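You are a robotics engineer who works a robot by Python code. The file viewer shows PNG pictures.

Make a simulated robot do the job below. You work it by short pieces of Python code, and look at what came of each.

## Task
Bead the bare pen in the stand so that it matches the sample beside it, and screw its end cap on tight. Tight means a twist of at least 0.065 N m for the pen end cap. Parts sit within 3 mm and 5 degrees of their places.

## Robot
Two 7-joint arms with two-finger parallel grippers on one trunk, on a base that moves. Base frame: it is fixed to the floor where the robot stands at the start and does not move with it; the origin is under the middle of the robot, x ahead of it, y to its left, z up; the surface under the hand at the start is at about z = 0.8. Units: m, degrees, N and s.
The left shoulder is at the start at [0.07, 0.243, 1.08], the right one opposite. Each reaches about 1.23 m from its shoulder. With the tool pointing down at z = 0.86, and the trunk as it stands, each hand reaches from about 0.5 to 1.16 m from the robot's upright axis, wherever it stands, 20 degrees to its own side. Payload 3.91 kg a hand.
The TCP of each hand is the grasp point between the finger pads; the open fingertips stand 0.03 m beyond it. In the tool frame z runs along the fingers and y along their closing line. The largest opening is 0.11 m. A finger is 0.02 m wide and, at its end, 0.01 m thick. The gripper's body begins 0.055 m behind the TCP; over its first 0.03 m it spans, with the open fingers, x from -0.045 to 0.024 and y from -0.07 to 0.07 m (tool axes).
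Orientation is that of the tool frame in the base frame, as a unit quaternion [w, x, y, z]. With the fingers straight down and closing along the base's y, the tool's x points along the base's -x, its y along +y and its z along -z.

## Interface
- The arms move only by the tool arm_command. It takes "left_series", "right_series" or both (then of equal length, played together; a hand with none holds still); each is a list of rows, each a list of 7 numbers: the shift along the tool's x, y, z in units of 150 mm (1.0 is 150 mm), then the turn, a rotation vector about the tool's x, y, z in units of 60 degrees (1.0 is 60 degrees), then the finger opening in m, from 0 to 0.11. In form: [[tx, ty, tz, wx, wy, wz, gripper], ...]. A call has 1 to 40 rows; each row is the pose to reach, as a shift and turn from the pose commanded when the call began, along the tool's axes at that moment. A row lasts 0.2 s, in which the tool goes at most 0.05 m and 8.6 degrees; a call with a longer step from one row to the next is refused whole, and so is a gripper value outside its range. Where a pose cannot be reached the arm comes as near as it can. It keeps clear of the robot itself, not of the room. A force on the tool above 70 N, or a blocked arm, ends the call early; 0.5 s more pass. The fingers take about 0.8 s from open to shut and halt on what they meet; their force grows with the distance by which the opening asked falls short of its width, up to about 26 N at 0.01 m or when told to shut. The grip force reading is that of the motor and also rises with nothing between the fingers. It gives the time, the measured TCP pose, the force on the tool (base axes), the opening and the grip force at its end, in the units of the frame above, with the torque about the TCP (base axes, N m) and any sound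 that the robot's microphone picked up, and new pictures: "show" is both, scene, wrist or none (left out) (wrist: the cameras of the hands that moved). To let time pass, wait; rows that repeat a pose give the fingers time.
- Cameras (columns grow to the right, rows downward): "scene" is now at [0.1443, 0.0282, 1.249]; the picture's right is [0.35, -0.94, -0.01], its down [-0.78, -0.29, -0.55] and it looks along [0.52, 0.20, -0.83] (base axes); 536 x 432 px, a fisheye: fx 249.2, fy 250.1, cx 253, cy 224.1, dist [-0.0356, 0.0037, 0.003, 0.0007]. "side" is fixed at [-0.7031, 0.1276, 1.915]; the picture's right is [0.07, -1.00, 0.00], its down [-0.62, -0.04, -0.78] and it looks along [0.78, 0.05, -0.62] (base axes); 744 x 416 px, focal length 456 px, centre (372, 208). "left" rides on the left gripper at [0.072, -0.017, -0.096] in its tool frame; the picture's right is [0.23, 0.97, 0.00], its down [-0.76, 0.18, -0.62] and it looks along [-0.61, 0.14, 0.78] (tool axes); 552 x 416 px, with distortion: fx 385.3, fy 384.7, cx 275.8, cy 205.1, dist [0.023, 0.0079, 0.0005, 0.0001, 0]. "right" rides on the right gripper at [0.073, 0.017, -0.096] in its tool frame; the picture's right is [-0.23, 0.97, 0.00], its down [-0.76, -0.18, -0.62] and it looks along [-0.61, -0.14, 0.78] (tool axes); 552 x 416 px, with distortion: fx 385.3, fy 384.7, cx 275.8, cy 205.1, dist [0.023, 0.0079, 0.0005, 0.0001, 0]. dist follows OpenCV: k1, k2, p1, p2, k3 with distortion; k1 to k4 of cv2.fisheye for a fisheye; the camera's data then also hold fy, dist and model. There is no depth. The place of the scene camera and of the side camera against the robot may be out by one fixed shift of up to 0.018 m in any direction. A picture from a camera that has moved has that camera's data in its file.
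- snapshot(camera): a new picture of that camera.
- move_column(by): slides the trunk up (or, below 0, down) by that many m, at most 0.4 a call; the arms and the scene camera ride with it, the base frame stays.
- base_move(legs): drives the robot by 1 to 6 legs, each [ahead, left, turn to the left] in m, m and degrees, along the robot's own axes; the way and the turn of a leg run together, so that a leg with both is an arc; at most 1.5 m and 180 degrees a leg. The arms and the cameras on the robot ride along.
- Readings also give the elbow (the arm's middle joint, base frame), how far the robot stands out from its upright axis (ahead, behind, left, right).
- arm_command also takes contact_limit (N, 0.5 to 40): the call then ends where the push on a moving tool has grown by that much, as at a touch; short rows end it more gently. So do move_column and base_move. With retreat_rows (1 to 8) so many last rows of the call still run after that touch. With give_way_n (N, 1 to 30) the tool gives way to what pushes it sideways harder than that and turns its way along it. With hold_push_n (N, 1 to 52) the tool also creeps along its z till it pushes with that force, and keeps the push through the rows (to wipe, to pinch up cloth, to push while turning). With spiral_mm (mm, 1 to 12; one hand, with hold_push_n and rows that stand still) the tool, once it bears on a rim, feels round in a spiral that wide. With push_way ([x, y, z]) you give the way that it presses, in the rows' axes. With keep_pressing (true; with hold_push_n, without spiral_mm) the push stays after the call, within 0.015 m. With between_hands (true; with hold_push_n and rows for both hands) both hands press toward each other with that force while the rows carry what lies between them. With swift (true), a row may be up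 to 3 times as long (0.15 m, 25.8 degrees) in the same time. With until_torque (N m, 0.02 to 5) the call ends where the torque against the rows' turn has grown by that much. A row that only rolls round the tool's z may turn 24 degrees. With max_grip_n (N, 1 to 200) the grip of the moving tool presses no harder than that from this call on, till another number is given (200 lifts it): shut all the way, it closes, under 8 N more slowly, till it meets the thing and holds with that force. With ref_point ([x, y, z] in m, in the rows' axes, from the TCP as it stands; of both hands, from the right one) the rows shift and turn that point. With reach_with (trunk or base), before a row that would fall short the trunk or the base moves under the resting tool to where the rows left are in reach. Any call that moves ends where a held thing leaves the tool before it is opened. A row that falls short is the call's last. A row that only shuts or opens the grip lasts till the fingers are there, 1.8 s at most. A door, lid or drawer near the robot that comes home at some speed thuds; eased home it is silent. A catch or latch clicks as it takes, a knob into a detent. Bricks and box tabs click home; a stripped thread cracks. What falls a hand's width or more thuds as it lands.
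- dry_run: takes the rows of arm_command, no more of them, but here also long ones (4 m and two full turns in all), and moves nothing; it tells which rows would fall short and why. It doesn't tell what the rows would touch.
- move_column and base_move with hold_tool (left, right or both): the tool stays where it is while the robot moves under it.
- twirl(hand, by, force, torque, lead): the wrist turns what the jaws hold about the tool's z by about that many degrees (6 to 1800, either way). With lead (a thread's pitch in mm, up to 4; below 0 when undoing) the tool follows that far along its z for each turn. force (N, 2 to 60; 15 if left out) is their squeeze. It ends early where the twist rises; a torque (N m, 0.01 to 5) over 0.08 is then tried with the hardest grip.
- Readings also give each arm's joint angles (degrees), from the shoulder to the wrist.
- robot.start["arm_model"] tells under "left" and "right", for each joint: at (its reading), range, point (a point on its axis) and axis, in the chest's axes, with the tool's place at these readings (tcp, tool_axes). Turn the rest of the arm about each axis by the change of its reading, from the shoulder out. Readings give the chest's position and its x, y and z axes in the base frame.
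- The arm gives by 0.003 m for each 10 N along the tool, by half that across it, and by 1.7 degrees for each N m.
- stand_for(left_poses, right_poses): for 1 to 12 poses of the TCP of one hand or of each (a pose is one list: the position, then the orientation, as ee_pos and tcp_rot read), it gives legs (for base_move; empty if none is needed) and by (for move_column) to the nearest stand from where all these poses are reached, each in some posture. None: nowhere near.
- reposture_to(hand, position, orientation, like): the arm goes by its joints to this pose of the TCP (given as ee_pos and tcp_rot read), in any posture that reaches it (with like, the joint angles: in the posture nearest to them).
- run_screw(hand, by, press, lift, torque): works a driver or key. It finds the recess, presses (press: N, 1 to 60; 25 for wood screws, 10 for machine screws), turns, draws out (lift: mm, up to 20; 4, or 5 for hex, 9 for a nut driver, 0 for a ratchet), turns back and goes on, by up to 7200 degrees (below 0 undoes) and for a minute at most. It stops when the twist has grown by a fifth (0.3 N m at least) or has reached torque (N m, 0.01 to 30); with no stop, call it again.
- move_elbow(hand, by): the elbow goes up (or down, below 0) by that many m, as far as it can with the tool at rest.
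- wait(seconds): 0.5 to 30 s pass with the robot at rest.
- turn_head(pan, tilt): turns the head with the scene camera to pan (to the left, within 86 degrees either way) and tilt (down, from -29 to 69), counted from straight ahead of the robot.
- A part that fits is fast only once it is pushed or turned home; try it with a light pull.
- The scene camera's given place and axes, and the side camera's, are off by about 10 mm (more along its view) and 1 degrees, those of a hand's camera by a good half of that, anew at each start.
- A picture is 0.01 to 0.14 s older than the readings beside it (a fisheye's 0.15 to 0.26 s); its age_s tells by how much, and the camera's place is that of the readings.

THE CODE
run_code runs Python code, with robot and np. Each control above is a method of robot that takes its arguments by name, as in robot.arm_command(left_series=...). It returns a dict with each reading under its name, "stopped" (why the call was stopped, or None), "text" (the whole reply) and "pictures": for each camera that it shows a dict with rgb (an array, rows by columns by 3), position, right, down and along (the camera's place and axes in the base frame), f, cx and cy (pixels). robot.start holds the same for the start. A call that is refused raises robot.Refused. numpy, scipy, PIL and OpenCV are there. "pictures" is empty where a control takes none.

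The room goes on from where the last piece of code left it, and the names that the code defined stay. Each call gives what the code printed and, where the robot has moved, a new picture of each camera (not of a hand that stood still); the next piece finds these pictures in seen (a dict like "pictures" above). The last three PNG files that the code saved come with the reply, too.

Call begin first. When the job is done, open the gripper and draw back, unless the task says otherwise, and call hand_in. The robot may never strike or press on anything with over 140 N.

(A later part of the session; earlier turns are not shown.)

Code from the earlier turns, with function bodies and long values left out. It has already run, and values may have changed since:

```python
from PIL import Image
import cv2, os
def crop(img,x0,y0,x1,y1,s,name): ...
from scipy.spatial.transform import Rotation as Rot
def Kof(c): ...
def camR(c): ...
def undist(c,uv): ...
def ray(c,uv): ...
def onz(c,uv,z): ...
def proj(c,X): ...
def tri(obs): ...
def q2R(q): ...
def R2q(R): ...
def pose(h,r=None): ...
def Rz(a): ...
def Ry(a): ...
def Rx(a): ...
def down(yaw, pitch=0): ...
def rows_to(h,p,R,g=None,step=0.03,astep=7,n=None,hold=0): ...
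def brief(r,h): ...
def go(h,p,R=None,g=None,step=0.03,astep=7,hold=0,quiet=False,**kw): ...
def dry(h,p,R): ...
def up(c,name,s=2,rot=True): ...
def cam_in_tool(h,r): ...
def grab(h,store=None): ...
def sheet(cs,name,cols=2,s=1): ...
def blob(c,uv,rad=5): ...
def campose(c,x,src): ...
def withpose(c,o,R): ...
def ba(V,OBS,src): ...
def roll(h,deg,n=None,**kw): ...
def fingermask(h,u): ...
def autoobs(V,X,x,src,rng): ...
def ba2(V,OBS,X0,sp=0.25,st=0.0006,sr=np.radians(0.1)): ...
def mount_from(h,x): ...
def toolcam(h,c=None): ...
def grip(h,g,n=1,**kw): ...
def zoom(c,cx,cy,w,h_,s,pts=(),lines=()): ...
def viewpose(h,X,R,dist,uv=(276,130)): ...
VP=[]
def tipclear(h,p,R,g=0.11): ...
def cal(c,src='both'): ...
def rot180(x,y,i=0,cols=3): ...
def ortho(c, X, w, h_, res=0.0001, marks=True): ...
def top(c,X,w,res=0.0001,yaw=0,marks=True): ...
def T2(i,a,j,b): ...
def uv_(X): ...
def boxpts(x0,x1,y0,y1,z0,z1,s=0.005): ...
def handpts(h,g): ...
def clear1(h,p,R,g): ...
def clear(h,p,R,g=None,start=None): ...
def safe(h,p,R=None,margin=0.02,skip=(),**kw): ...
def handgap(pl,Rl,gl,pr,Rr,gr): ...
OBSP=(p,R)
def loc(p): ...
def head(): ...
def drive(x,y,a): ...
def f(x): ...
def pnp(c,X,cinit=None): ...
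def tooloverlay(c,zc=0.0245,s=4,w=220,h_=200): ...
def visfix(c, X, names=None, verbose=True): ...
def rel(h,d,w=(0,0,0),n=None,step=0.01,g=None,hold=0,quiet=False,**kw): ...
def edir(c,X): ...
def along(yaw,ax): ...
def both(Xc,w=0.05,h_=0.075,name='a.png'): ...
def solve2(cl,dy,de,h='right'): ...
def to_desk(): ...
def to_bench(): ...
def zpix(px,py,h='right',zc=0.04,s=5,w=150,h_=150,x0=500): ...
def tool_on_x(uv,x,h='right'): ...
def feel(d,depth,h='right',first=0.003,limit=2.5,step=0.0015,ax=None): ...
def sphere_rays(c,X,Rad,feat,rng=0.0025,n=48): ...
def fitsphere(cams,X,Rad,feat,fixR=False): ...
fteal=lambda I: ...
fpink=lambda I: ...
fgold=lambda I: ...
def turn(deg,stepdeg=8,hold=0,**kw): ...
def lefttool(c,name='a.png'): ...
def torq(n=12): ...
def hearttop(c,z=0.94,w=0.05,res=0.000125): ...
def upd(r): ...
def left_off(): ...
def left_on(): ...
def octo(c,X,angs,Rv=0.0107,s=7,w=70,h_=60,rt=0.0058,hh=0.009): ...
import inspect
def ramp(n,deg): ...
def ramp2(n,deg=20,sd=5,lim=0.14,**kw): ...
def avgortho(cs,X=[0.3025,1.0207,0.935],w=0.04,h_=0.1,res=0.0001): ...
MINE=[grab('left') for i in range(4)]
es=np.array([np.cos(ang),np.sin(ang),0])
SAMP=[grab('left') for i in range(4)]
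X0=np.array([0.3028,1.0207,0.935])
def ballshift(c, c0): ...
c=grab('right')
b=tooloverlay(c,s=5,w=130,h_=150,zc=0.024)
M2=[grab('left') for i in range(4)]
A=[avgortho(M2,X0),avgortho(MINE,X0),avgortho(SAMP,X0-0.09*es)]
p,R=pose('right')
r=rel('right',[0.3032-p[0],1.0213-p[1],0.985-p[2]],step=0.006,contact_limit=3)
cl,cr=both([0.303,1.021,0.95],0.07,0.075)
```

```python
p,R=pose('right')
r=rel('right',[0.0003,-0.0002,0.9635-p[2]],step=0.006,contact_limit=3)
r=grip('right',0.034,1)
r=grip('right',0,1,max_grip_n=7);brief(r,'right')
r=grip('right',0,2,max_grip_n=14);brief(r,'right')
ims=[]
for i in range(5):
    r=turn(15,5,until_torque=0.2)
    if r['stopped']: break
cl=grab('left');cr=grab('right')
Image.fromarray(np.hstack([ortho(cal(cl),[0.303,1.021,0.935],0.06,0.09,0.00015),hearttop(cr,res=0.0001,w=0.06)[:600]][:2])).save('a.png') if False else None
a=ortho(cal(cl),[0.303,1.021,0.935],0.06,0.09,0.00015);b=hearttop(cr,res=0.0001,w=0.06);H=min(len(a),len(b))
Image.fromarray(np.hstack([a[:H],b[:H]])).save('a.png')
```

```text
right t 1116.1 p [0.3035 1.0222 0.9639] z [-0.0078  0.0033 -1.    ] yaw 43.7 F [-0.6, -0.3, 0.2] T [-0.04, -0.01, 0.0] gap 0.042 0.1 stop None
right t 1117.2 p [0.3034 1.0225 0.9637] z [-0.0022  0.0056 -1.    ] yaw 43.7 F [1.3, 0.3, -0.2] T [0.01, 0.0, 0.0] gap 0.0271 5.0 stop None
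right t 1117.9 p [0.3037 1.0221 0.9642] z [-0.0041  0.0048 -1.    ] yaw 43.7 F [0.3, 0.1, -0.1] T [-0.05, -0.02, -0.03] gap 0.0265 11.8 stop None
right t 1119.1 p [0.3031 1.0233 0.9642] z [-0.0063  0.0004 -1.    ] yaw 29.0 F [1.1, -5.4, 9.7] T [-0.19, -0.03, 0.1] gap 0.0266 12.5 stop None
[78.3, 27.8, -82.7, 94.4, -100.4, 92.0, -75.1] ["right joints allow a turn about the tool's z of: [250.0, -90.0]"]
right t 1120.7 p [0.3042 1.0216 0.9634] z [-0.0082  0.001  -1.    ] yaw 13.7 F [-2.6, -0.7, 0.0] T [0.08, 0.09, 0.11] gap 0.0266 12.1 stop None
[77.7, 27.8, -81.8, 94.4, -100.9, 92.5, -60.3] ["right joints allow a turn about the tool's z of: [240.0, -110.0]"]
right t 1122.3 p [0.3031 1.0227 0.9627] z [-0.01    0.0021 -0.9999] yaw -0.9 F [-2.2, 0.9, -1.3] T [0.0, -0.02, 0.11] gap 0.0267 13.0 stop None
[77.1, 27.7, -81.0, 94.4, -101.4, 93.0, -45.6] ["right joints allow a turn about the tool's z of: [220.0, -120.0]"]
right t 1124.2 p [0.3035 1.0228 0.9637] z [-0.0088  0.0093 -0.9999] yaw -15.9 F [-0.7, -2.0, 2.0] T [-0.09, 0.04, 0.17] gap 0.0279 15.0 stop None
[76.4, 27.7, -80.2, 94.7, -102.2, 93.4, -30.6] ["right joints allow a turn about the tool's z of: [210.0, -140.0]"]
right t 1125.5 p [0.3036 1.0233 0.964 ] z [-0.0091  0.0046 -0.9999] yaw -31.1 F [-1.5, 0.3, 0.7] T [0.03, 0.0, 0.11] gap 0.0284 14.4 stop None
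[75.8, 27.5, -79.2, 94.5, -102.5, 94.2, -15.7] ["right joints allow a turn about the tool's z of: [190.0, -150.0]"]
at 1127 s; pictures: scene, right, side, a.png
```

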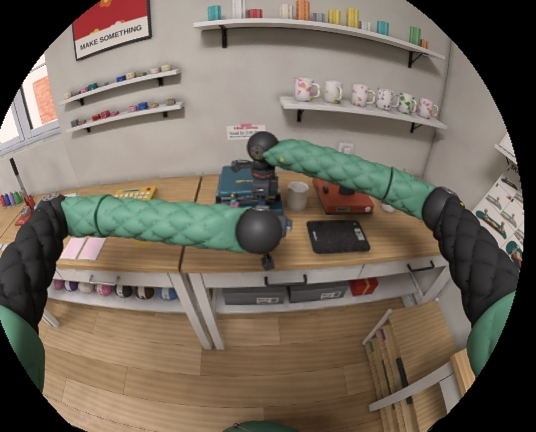

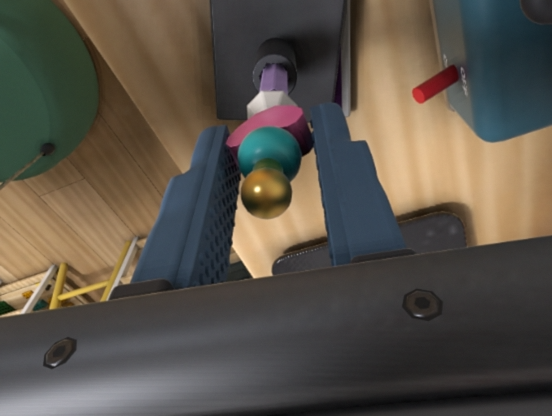

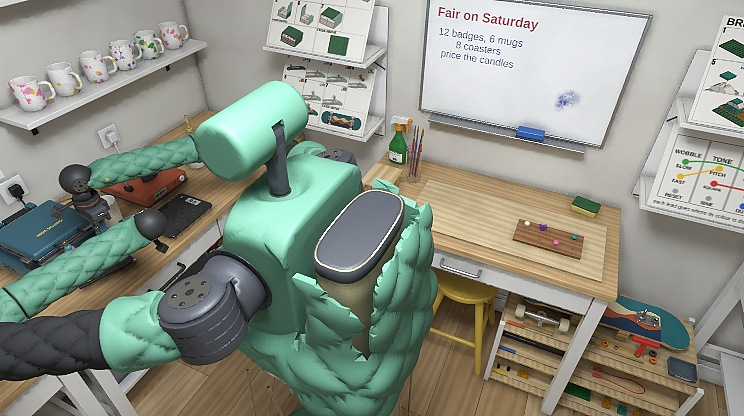

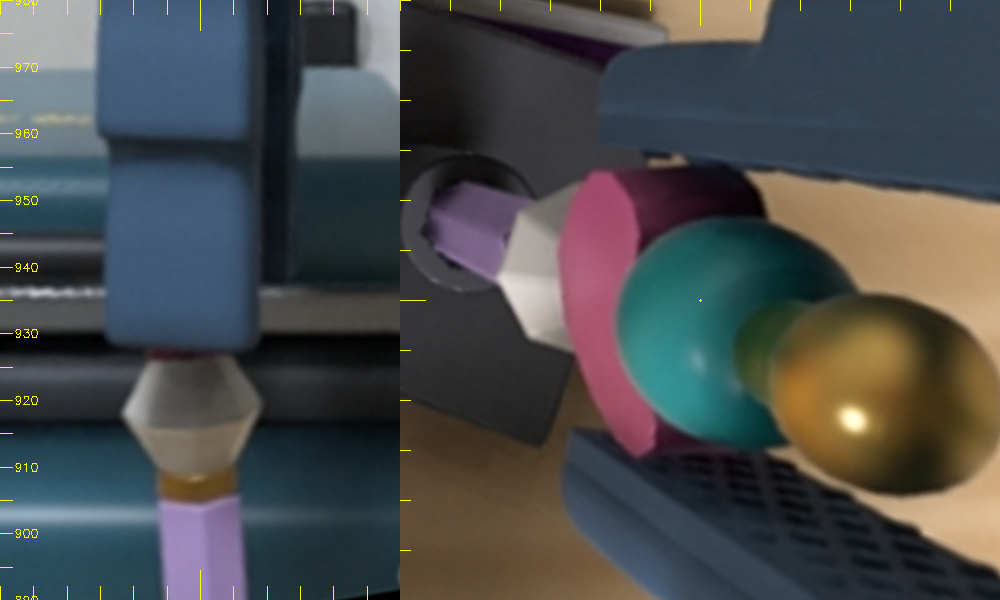

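```python
Image.fromarray(cr['rgb'][:260,100:500]).resize((1200,780),Image.LANCZOS).save('a.png')
Image.fromarray(cl['rgb'][:260,152:552][::-1,::-1]).resize((1200,780),Image.LANCZOS).save('b.png')
sc=robot.snapshot(camera='side')['pictures']['side']['rgb'];s2=robot.snapshot(camera='scene')['pictures']['scene']['rgb']
A=np.array(Image.fromarray(sc[190:320,30:180]).resize((750,650),Image.LANCZOS));B=np.array(Image.fromarray(s2[160:290,190:340]).resize((750,650),Image.LANCZOS))
Image.fromarray(np.hstack([A,B])).save('c.png')
T,L=torq(4)
```

```text
right T [ 0.03    0.0075 -0.0475] +- 0.026780356607035687 [ 0.03 -0.12 -0.04 -0.06] left T [ 0.0125 -0.0025 -0.0175] F [-0.63, 0.97, 0.14]
at 1129 s; pictures: scene, side, a.png, b.png, c.png
```

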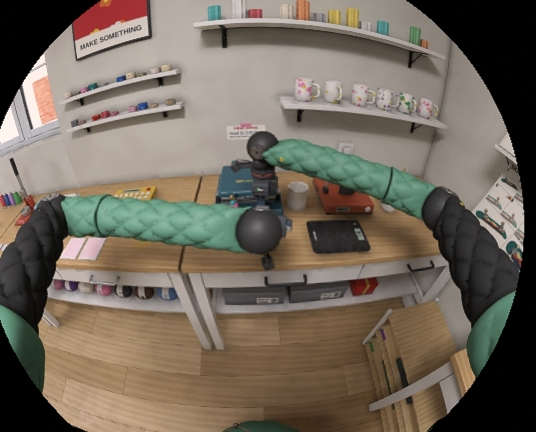

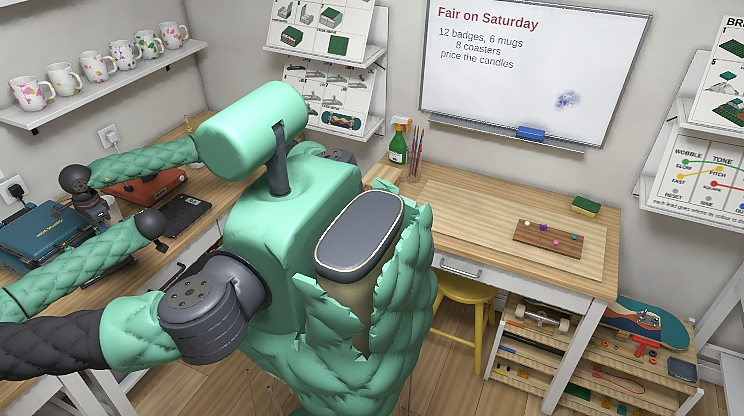

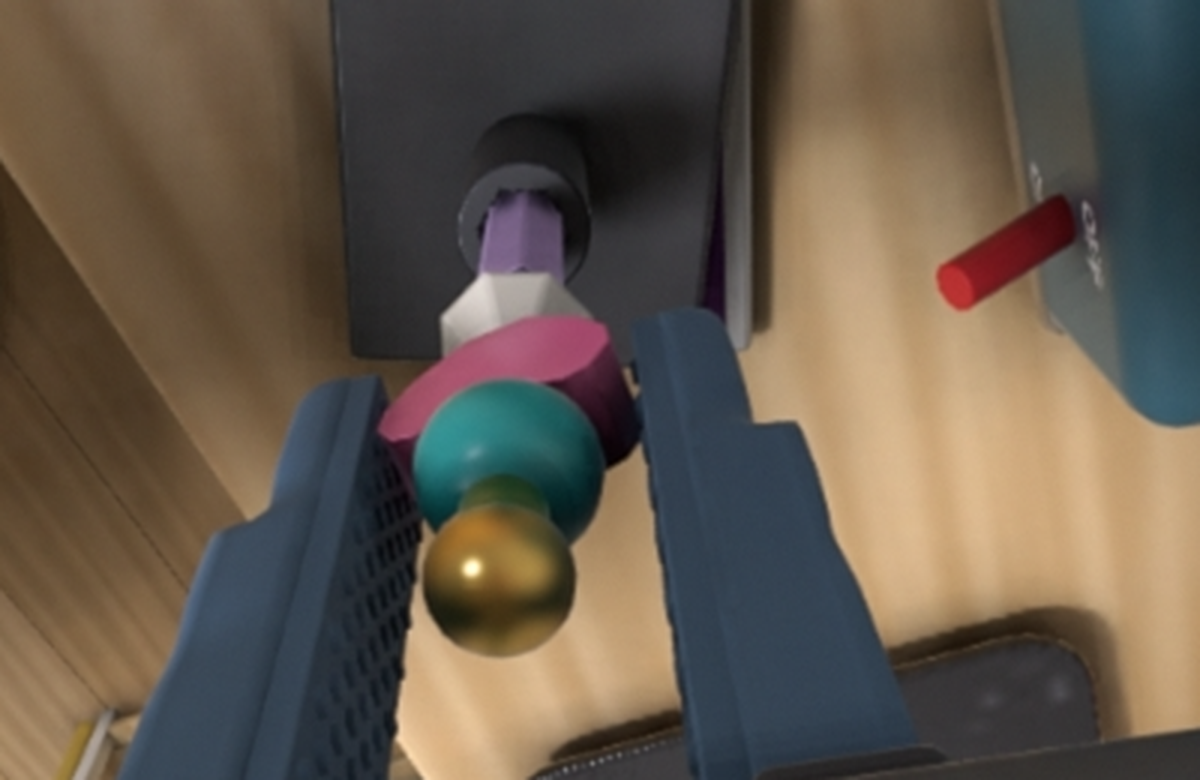

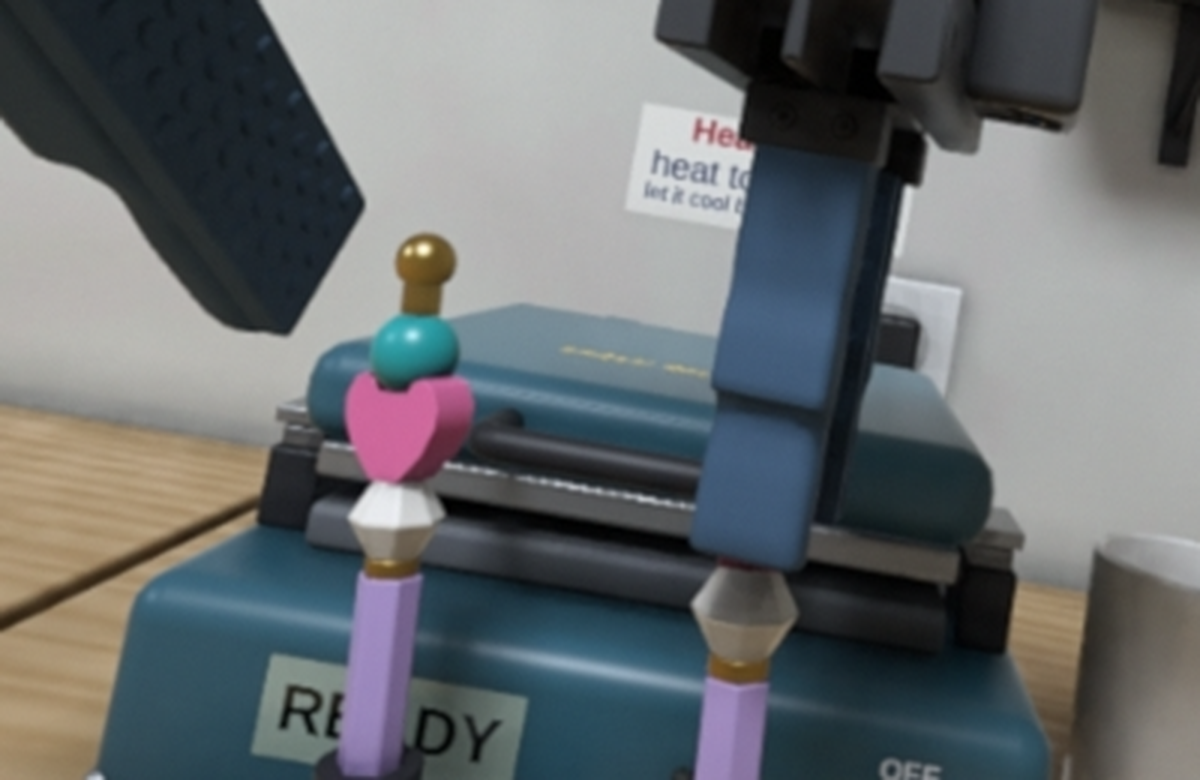

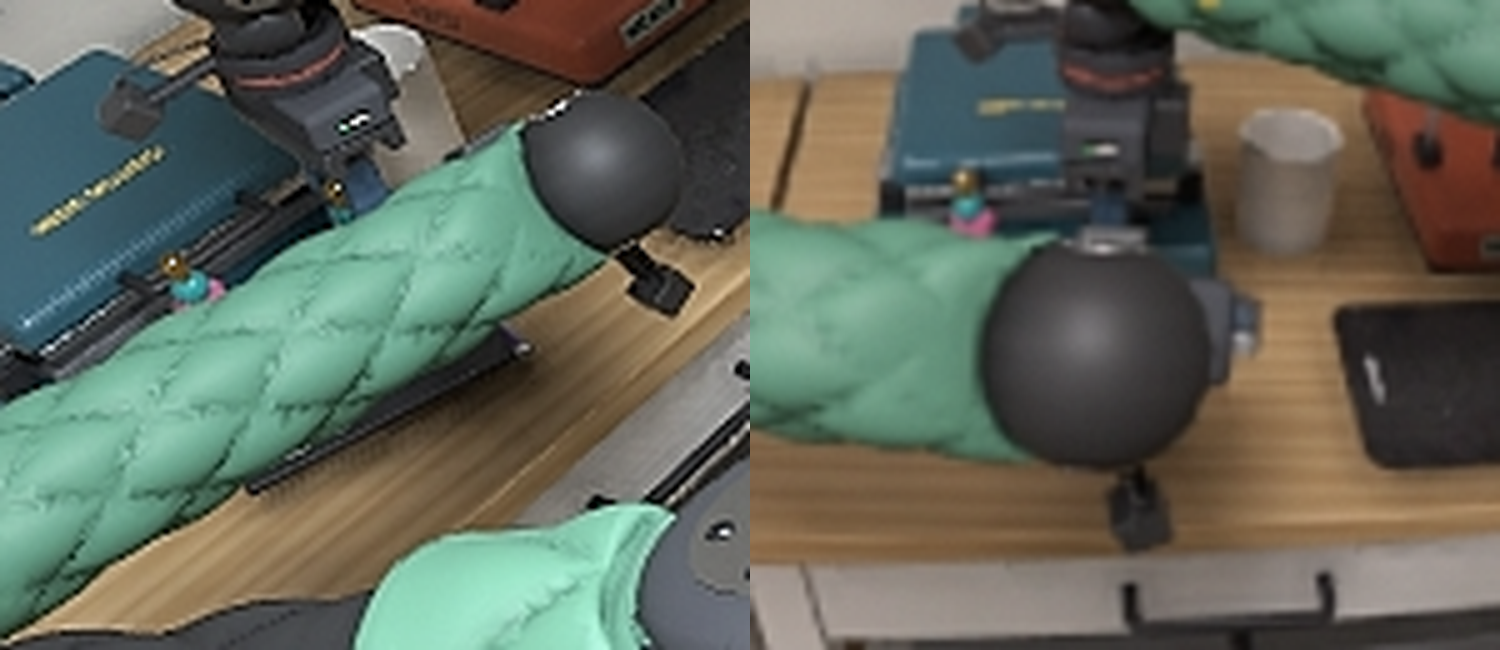

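```python
r=grip('right',0,2,max_grip_n=4);brief(r,'right')
r=grip('right',0.033,3);brief(r,'right');print([l for l in r['text'].split('\n') if not l.startswith(('left','right','chest','head','stands','robot','trunk','clock'))])
r=grip('right',0.044,3);brief(r,'right')
cl=grab('left');cr=grab('right')
a=ortho(cal(cl),[0.303,1.021,0.935],0.06,0.1,0.00012)
Image.fromarray(np.hstack([a,ortho(cal(M2[0]),[0.303,1.021,0.935],0.06,0.1,0.00012)])).save('a.png')
Image.fromarray(cr['rgb'][:260,100:500]).resize((1200,780),Image.LANCZOS).save('b.png')
```

```text
right t 1129.9 p [0.3042 1.0229 0.9628] z [-0.0038  0.0011 -1.    ] yaw -31.4 F [-1.3, 0.4, 0.2] T [0.04, 0.03, -0.06] gap 0.0268 6.2 stop None
right t 1131.3 p [0.3032 1.0228 0.9645] z [-0.0049 -0.0028 -1.    ] yaw -31.2 F [0.1, 0.6, -0.8] T [-0.01, 0.02, 0.0] gap 0.0339 0.2 stop None
[]
right t 1132.3 p [0.3032 1.023  0.964 ] z [-0.0055 -0.0047 -1.    ] yaw -31.2 F [0.3, 0.5, 0.8] T [0.01, 0.0, -0.01] gap 0.0437 0.0 stop None
at 1133 s; pictures: scene, right, side, a.png, b.png
```

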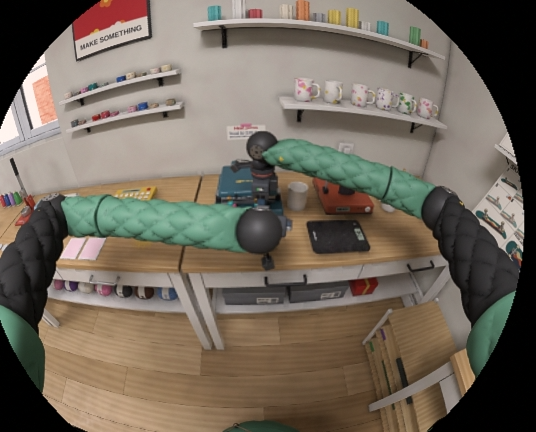

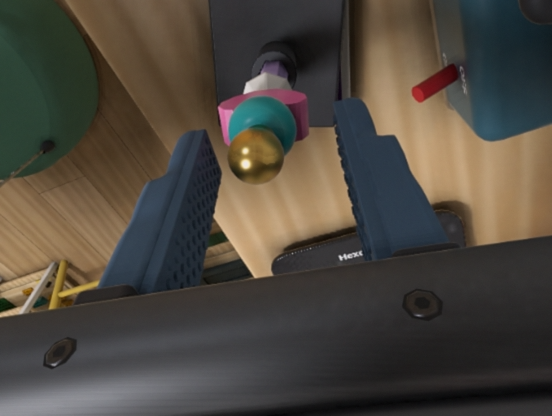

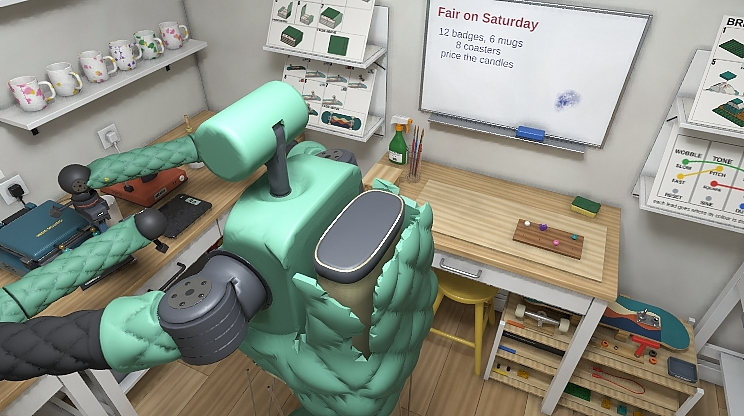

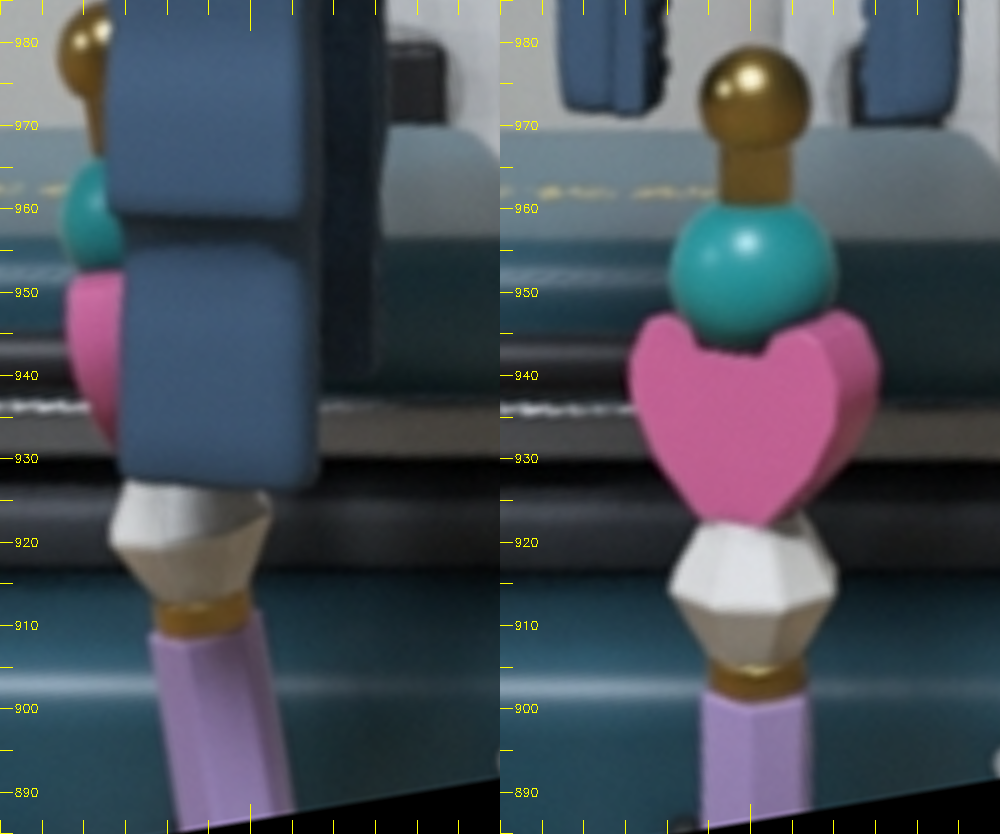

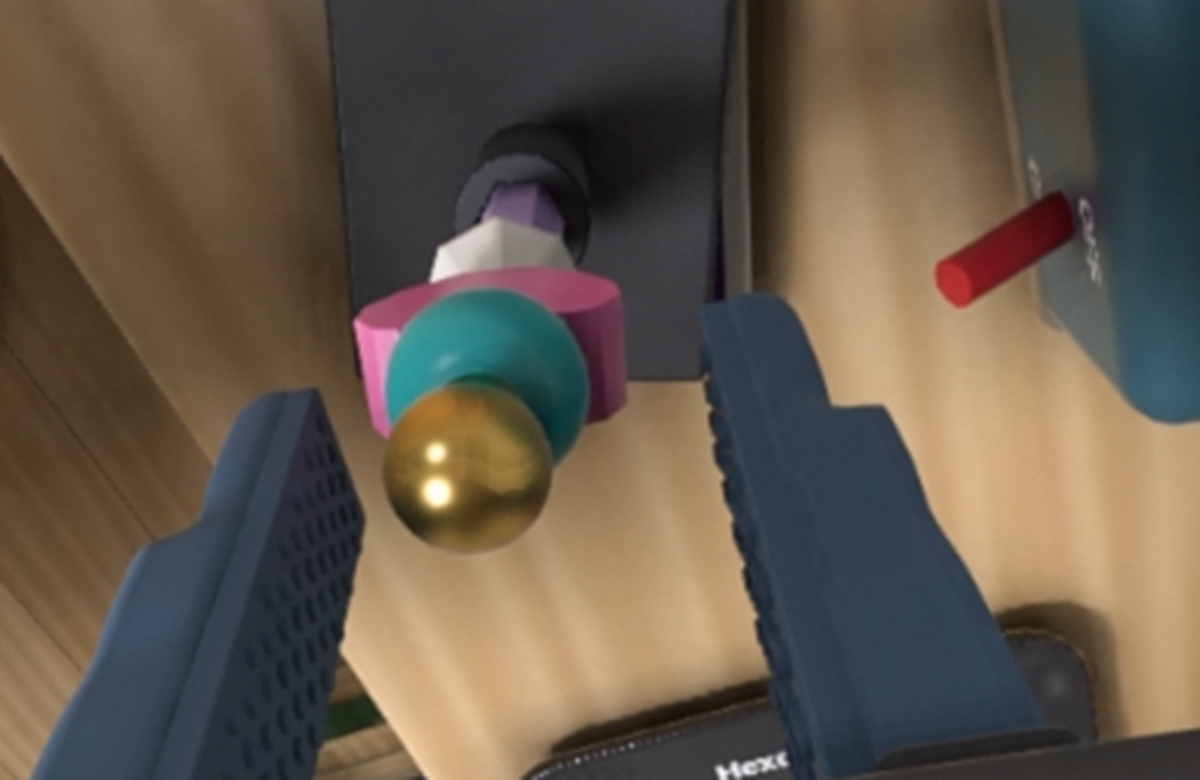

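```python
r=rel('right',[0,0,0.07],step=0.01,contact_limit=2)
cl=grab('left');cr=grab('right')
Image.fromarray(cl['rgb'][:260,152:552][::-1,::-1]).resize((1200,780),Image.LANCZOS).save('a.png')
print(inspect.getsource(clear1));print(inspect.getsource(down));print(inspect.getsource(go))
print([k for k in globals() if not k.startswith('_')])
```

```text
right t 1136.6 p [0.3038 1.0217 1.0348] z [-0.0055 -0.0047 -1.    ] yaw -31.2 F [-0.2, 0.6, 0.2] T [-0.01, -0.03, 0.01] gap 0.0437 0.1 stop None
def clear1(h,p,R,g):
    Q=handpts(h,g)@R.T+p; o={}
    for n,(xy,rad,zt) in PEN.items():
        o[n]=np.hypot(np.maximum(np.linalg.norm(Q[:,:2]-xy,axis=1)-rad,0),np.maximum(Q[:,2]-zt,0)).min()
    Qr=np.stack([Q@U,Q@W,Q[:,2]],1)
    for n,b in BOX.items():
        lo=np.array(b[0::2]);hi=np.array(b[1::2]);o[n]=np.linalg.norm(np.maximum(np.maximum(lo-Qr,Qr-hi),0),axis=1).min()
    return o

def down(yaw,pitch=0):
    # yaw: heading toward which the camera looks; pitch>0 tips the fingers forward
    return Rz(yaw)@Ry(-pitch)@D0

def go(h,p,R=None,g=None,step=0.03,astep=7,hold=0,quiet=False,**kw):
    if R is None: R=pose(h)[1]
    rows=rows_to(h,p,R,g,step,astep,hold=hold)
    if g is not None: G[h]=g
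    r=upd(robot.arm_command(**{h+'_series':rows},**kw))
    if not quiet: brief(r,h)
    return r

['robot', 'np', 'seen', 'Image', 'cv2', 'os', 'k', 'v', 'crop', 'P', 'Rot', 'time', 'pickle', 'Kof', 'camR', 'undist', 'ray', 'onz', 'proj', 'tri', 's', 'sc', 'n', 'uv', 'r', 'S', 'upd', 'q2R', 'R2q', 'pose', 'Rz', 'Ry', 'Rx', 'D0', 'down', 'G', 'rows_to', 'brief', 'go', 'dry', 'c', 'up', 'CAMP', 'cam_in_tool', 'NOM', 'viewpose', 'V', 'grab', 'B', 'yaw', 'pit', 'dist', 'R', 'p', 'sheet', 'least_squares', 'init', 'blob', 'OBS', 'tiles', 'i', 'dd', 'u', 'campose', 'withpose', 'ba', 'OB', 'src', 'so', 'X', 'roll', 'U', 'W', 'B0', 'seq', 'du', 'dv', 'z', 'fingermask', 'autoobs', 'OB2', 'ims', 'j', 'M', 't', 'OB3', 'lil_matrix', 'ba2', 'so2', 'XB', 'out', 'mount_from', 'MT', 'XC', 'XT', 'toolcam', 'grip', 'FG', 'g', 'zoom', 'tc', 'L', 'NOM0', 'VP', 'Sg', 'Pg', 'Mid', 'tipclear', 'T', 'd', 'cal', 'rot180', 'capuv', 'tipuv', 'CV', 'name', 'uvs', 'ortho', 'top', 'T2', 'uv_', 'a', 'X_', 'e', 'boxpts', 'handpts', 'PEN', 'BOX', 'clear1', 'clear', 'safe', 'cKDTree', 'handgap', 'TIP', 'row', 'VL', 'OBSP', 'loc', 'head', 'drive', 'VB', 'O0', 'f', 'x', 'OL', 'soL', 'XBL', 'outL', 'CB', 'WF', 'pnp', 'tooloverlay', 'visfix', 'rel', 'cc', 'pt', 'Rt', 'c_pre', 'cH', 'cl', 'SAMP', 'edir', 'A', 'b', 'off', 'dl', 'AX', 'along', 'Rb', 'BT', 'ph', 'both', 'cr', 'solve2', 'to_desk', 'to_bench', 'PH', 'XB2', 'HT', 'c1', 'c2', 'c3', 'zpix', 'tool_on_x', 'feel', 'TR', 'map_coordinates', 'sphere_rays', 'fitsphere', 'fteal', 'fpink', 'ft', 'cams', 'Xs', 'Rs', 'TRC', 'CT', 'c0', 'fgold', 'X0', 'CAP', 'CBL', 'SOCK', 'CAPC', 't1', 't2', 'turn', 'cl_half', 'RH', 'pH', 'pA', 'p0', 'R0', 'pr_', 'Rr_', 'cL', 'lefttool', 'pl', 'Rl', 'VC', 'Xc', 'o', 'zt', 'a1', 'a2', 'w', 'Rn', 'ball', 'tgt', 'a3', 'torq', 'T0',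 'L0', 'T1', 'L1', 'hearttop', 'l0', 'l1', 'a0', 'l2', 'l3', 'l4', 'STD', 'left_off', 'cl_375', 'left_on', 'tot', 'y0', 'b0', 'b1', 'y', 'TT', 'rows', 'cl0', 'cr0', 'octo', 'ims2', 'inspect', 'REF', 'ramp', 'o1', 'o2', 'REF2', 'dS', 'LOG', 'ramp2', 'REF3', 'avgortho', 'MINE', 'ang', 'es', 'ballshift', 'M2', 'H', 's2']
at 1138 s; pictures: scene, right, side, a.png
```

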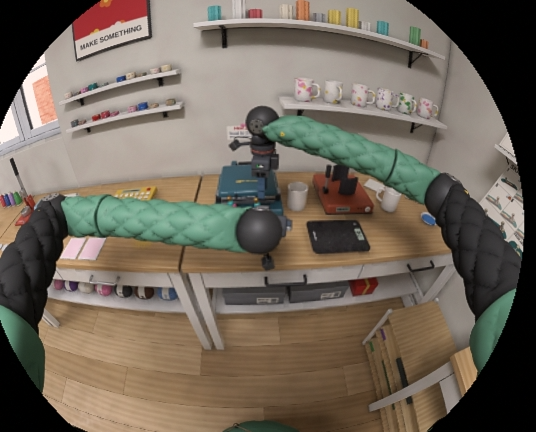

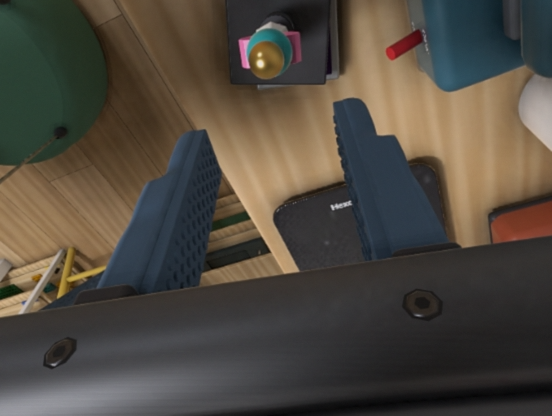

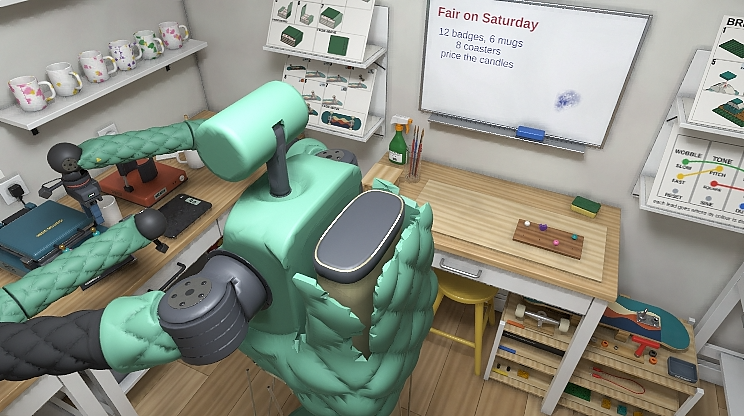

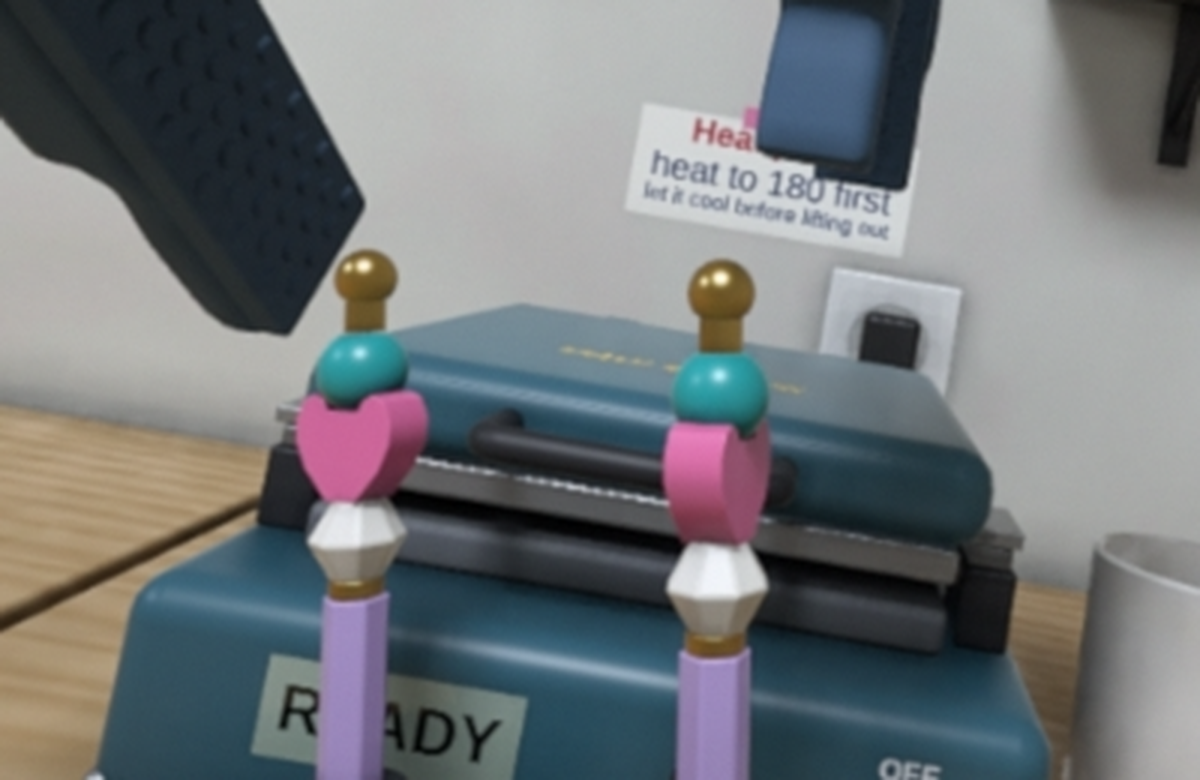

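```python
sheet(VP[:6],'b.png',cols=3)
print(os.listdir('pics')[:10],len(os.listdir('pics')))
Xs_=np.array([0.255,1.045,0.85])
Rv=OBSP[1]
# tip the observer further down and back
ax=Rv[:,1]
Rv2=Rot.from_rotvec(ax*np.radians(15)).as_matrix()@Rv
if Rv2[2,2]>Rv[2,2]: Rv2=Rot.from_rotvec(-ax*np.radians(15)).as_matrix()@Rv
pv=viewpose('left',Xs_,Rv2,0.27,uv=(276,110));print(pv,Rv2[:,2],clear('left',pv,Rv2))
r=safe('left',pv,Rv2,margin=0.04,step=0.02)
cl=grab('left')
Image.fromarray(cl['rgb'][:280,76:476][::-1,::-1]).resize((1200,840),Image.LANCZOS).save('a.png')
```

```text
['1230_side.png', '1335_left.png', '136_right.png', '1375_left.json', '001_scene.png', '576_scene.json', '1144_side.json', '1230_left.png', '627_left.png', '021_right.json'] 1604
[0.1953 0.9193 0.9404] [ 0.3018  0.5675 -0.766 ] {'sample': 0.079}
left t 1139.2 p [0.1941 0.9209 0.9404] z [ 0.3082  0.5631 -0.7667] yaw 62.4 F [0.5, -0.5, 0.5] T [0.0, -0.01, 0.0] gap 0.1098 0.2 stop None
at 1140 s; pictures: scene, left, side, b.png, a.png
```

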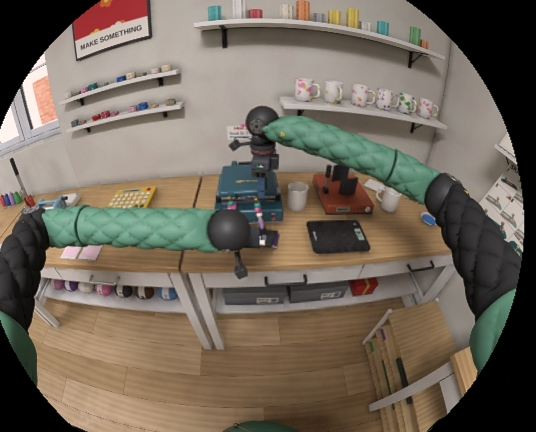

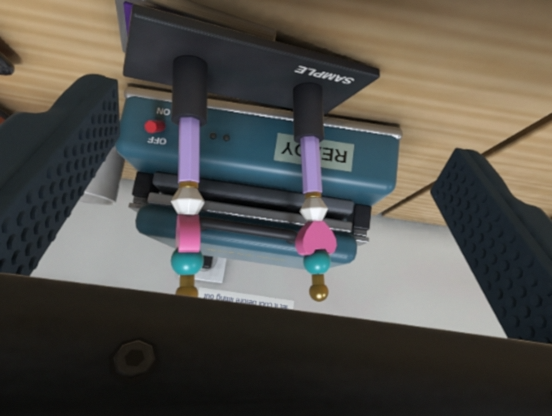

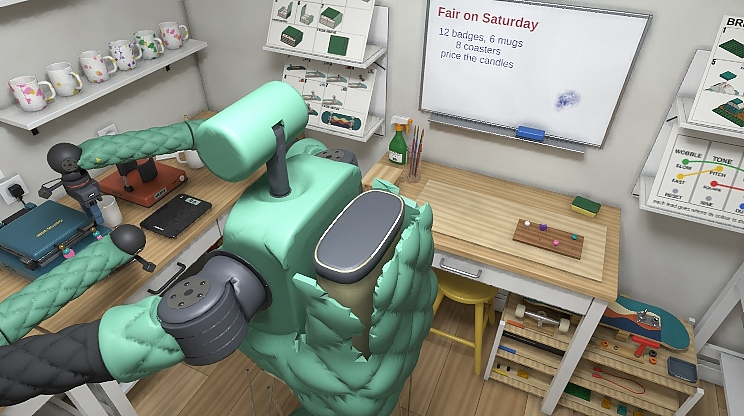

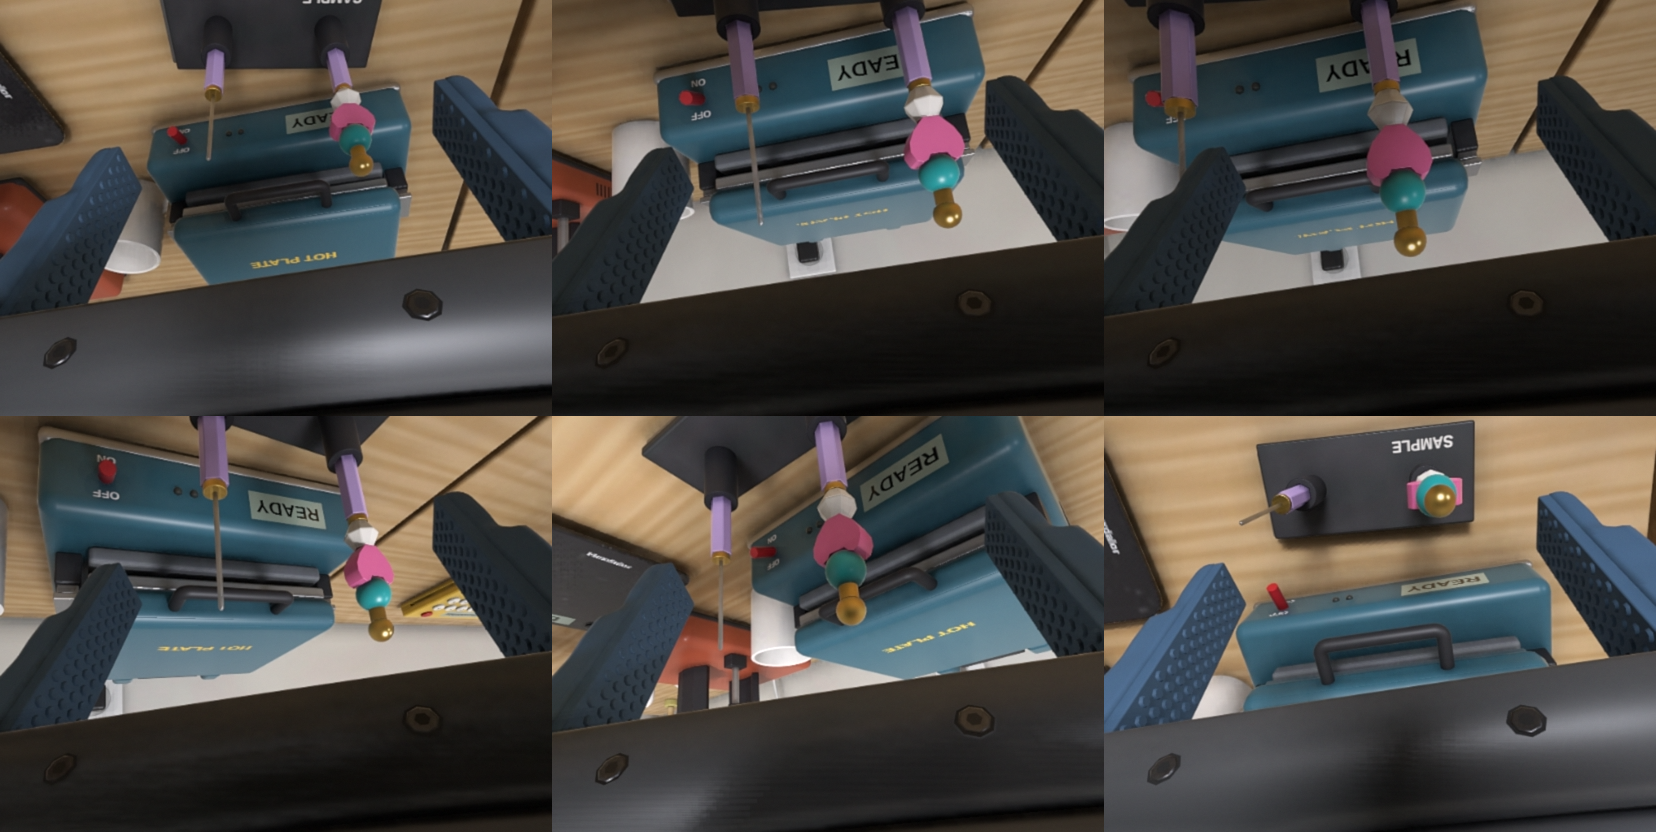

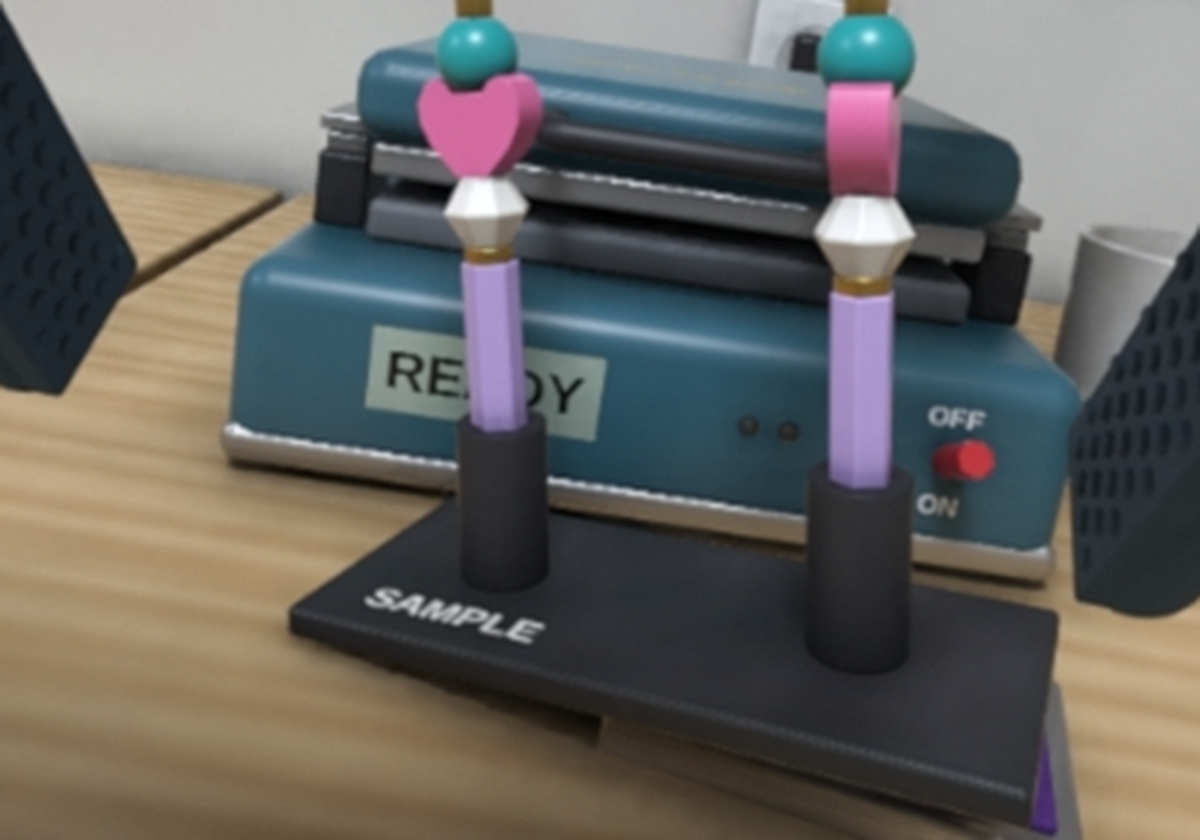

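```python
import json,re
fs=sorted(os.listdir('pics'),key=lambda s:(int(re.match(r'\d+',s).group()),s))
print(fs[:40]);print(open('pics/'+[f for f in fs if f.endswith('json')][0]).read()[:800])
rows_=[]
for f in fs:
    if f.endswith('json') and ('right' in f or 'left' in f):
        d=json.load(open('pics/'+f))
        pos=np.array(d['position'])
        if pos[1]>0.6: rows_.append((f,np.round(pos,3).tolist()))
print(rows_[:40])
```

```text
['000_left.json', '000_left.png', '000_right.json', '000_right.png', '000_scene.json', '000_scene.png', '000_side.json', '000_side.png', '001_left.json', '001_left.png', '001_right.json', '001_right.png', '001_scene.json', '001_scene.png', '001_side.json', '001_side.png', '002_scene.json', '002_scene.png', '003_left.json', '003_left.png', '003_right.json', '003_right.png', '003_scene.json', '003_scene.png', '003_side.json', '003_side.png', '004_scene.json', '004_scene.png', '007_left.json', '007_left.png', '007_right.json', '007_right.png', '007_scene.json', '007_scene.png', '007_side.json', '007_side.png', '008_right.json', '008_right.png', '009_left.json', '009_left.png']
{"position": [0.5662, 0.0371, 1.2761], "right": [-0.2271, 0.9739, 0.0013], "down": [0.7622, 0.1769, 0.6226], "along": [0.6061, 0.1423, -0.7826], "f": 385.3, "cx": 275.8, "cy": 205.1, "fy": 384.7, "dist": [0.023, 0.0079, 0.0005, 0.0001, 0], "model": "radial", "age_s": 0.025}
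[('111_left.json', [-0.084, 0.808, 1.296]), ('111_right.json', [0.431, 0.631, 1.244]), ('115_right.json', [0.166, 0.894, 1.125]), ('116_left.json', [-0.087, 0.809, 1.295]), ('116_right.json', [0.166, 0.894, 1.125]), ('123_left.json', [-0.087, 0.809, 1.295]), ('123_right.json', [0.166, 0.894, 1.125]), ('127_right.json', [0.172, 0.876, 0.997]), ('130_right.json', [0.141, 0.92, 0.987]), ('133_right.json', [0.304, 0.853, 1.021]), ('136_right.json', [0.082, 0.963, 1.041]), ('140_right.json', [0.223, 1.028, 1.152]), ('143_right.json', [0.289, 0.958, 1.128]), ('144_left.json', [-0.207, 0.825, 1.297]), ('144_right.json', [0.289, 0.958, 1.128]), ('152_left.json', [-0.206, 0.824, 1.297]), ('152_right.json', [0.39, 0.826, 1.215]), ('158_left.json', [-0.206, 0.824, 1.297]), ('158_right.json', [0.39, 0.826, 1.215]), ('164_left.json', [0.214, 0.793, 0.99]), ('165_left.json', [0.214, 0.793, 0.99]), ('165_right.json', [0.391, 0.827, 1.216]), ('285_left.json', [-0.056, 0.843, 1.265]), ('285_right.json', [0.373, 0.706, 1.245]), ('291_left.json', [0.215, 0.794, 0.992]), ('292_left.json', [0.215, 0.794, 0.992]), ('292_right.json', [0.375, 0.706, 1.244]), ('300_right.json', [0.242, 1.044, 1.119]), ('302_left.json', [0.213, 0.795, 0.992]), ('303_left.json', [0.213, 0.795, 0.992]), ('303_right.json', [0.242, 1.044, 1.119]), ('306_right.json', [0.241, 1.044, 1.1]), ('308_left.json', [0.213, 0.795, 0.992]), ('309_left.json', [0.213, 0.795, 0.992]), ('309_right.json', [0.241, 1.044, 1.1]), ('312_right.json', [0.243, 1.044, 1.1]), ('314_left.json', [0.213, 0.795, 0.992]), ('317_right.json', [0.244, 1.044, 1.091]), ('319_left.json', [0.213, 0.795, 0.992]), ('320_left.json', [0.213, 0.795, 0.992])]
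at 1140 s; pictures: none, as the robot has not moved
```

```python
def loadpic(n):
    d=json.load(open('pics/%s.json'%n));d['rgb']=np.array(Image.open('pics/%s.png'%n).convert('RGB'))
    for k in ('position','right','down','along'): d[k]=np.array(d[k])
    return d
print([f for f in fs if f.endswith('png') and 100<=int(re.match(r'\d+',f).group())<=170])
Xs_=np.array([0.26,1.04,0.84])
tiles=[]
for n in ['000_side','111_side','111_scene','111_right','116_scene','111_left','144_scene','152_right','164_left','000_scene']:
    try:
        c=loadpic(n);u=proj(c,[Xs_])[0];f=c['f'];d=np.linalg.norm(Xs_-c['position']);hw=0.14*f/d
        M_=np.array([[200/hw,0,200-u[0]*200/hw],[0,200/hw,200-u[1]*200/hw]]);t=cv2.warpAffine(c['rgb'],M_,(400,400),flags=cv2.INTER_CUBIC)
        cv2.putText(t,n,(5,15),0,0.5,(255,255,0));tiles.append(t)
    except Exception as ex: print(n,ex)
sheet(tiles,'a.png',cols=4)
```

```text
['102_right.png', '104_left.png', '104_right.png', '104_scene.png', '104_side.png', '107_scene.png', '108_scene.png', '109_left.png', '109_right.png', '109_scene.png', '109_side.png', '110_scene.png', '111_left.png', '111_right.png', '111_scene.png', '111_side.png', '115_right.png', '116_left.png', '116_right.png', '116_scene.png', '116_side.png', '123_left.png', '123_right.png', '123_scene.png', '123_side.png', '127_right.png', '130_right.png', '133_right.png', '136_right.png', '140_right.png', '143_right.png', '144_left.png', '144_right.png', '144_scene.png', '144_side.png', '152_left.png', '152_right.png', '152_scene.png', '152_side.png', '158_left.png', '158_right.png', '158_scene.png', '158_side.png', '164_left.png', '165_left.png', '165_right.png', '165_scene.png', '165_side.png']
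at 1140 s; pictures: a.png
```

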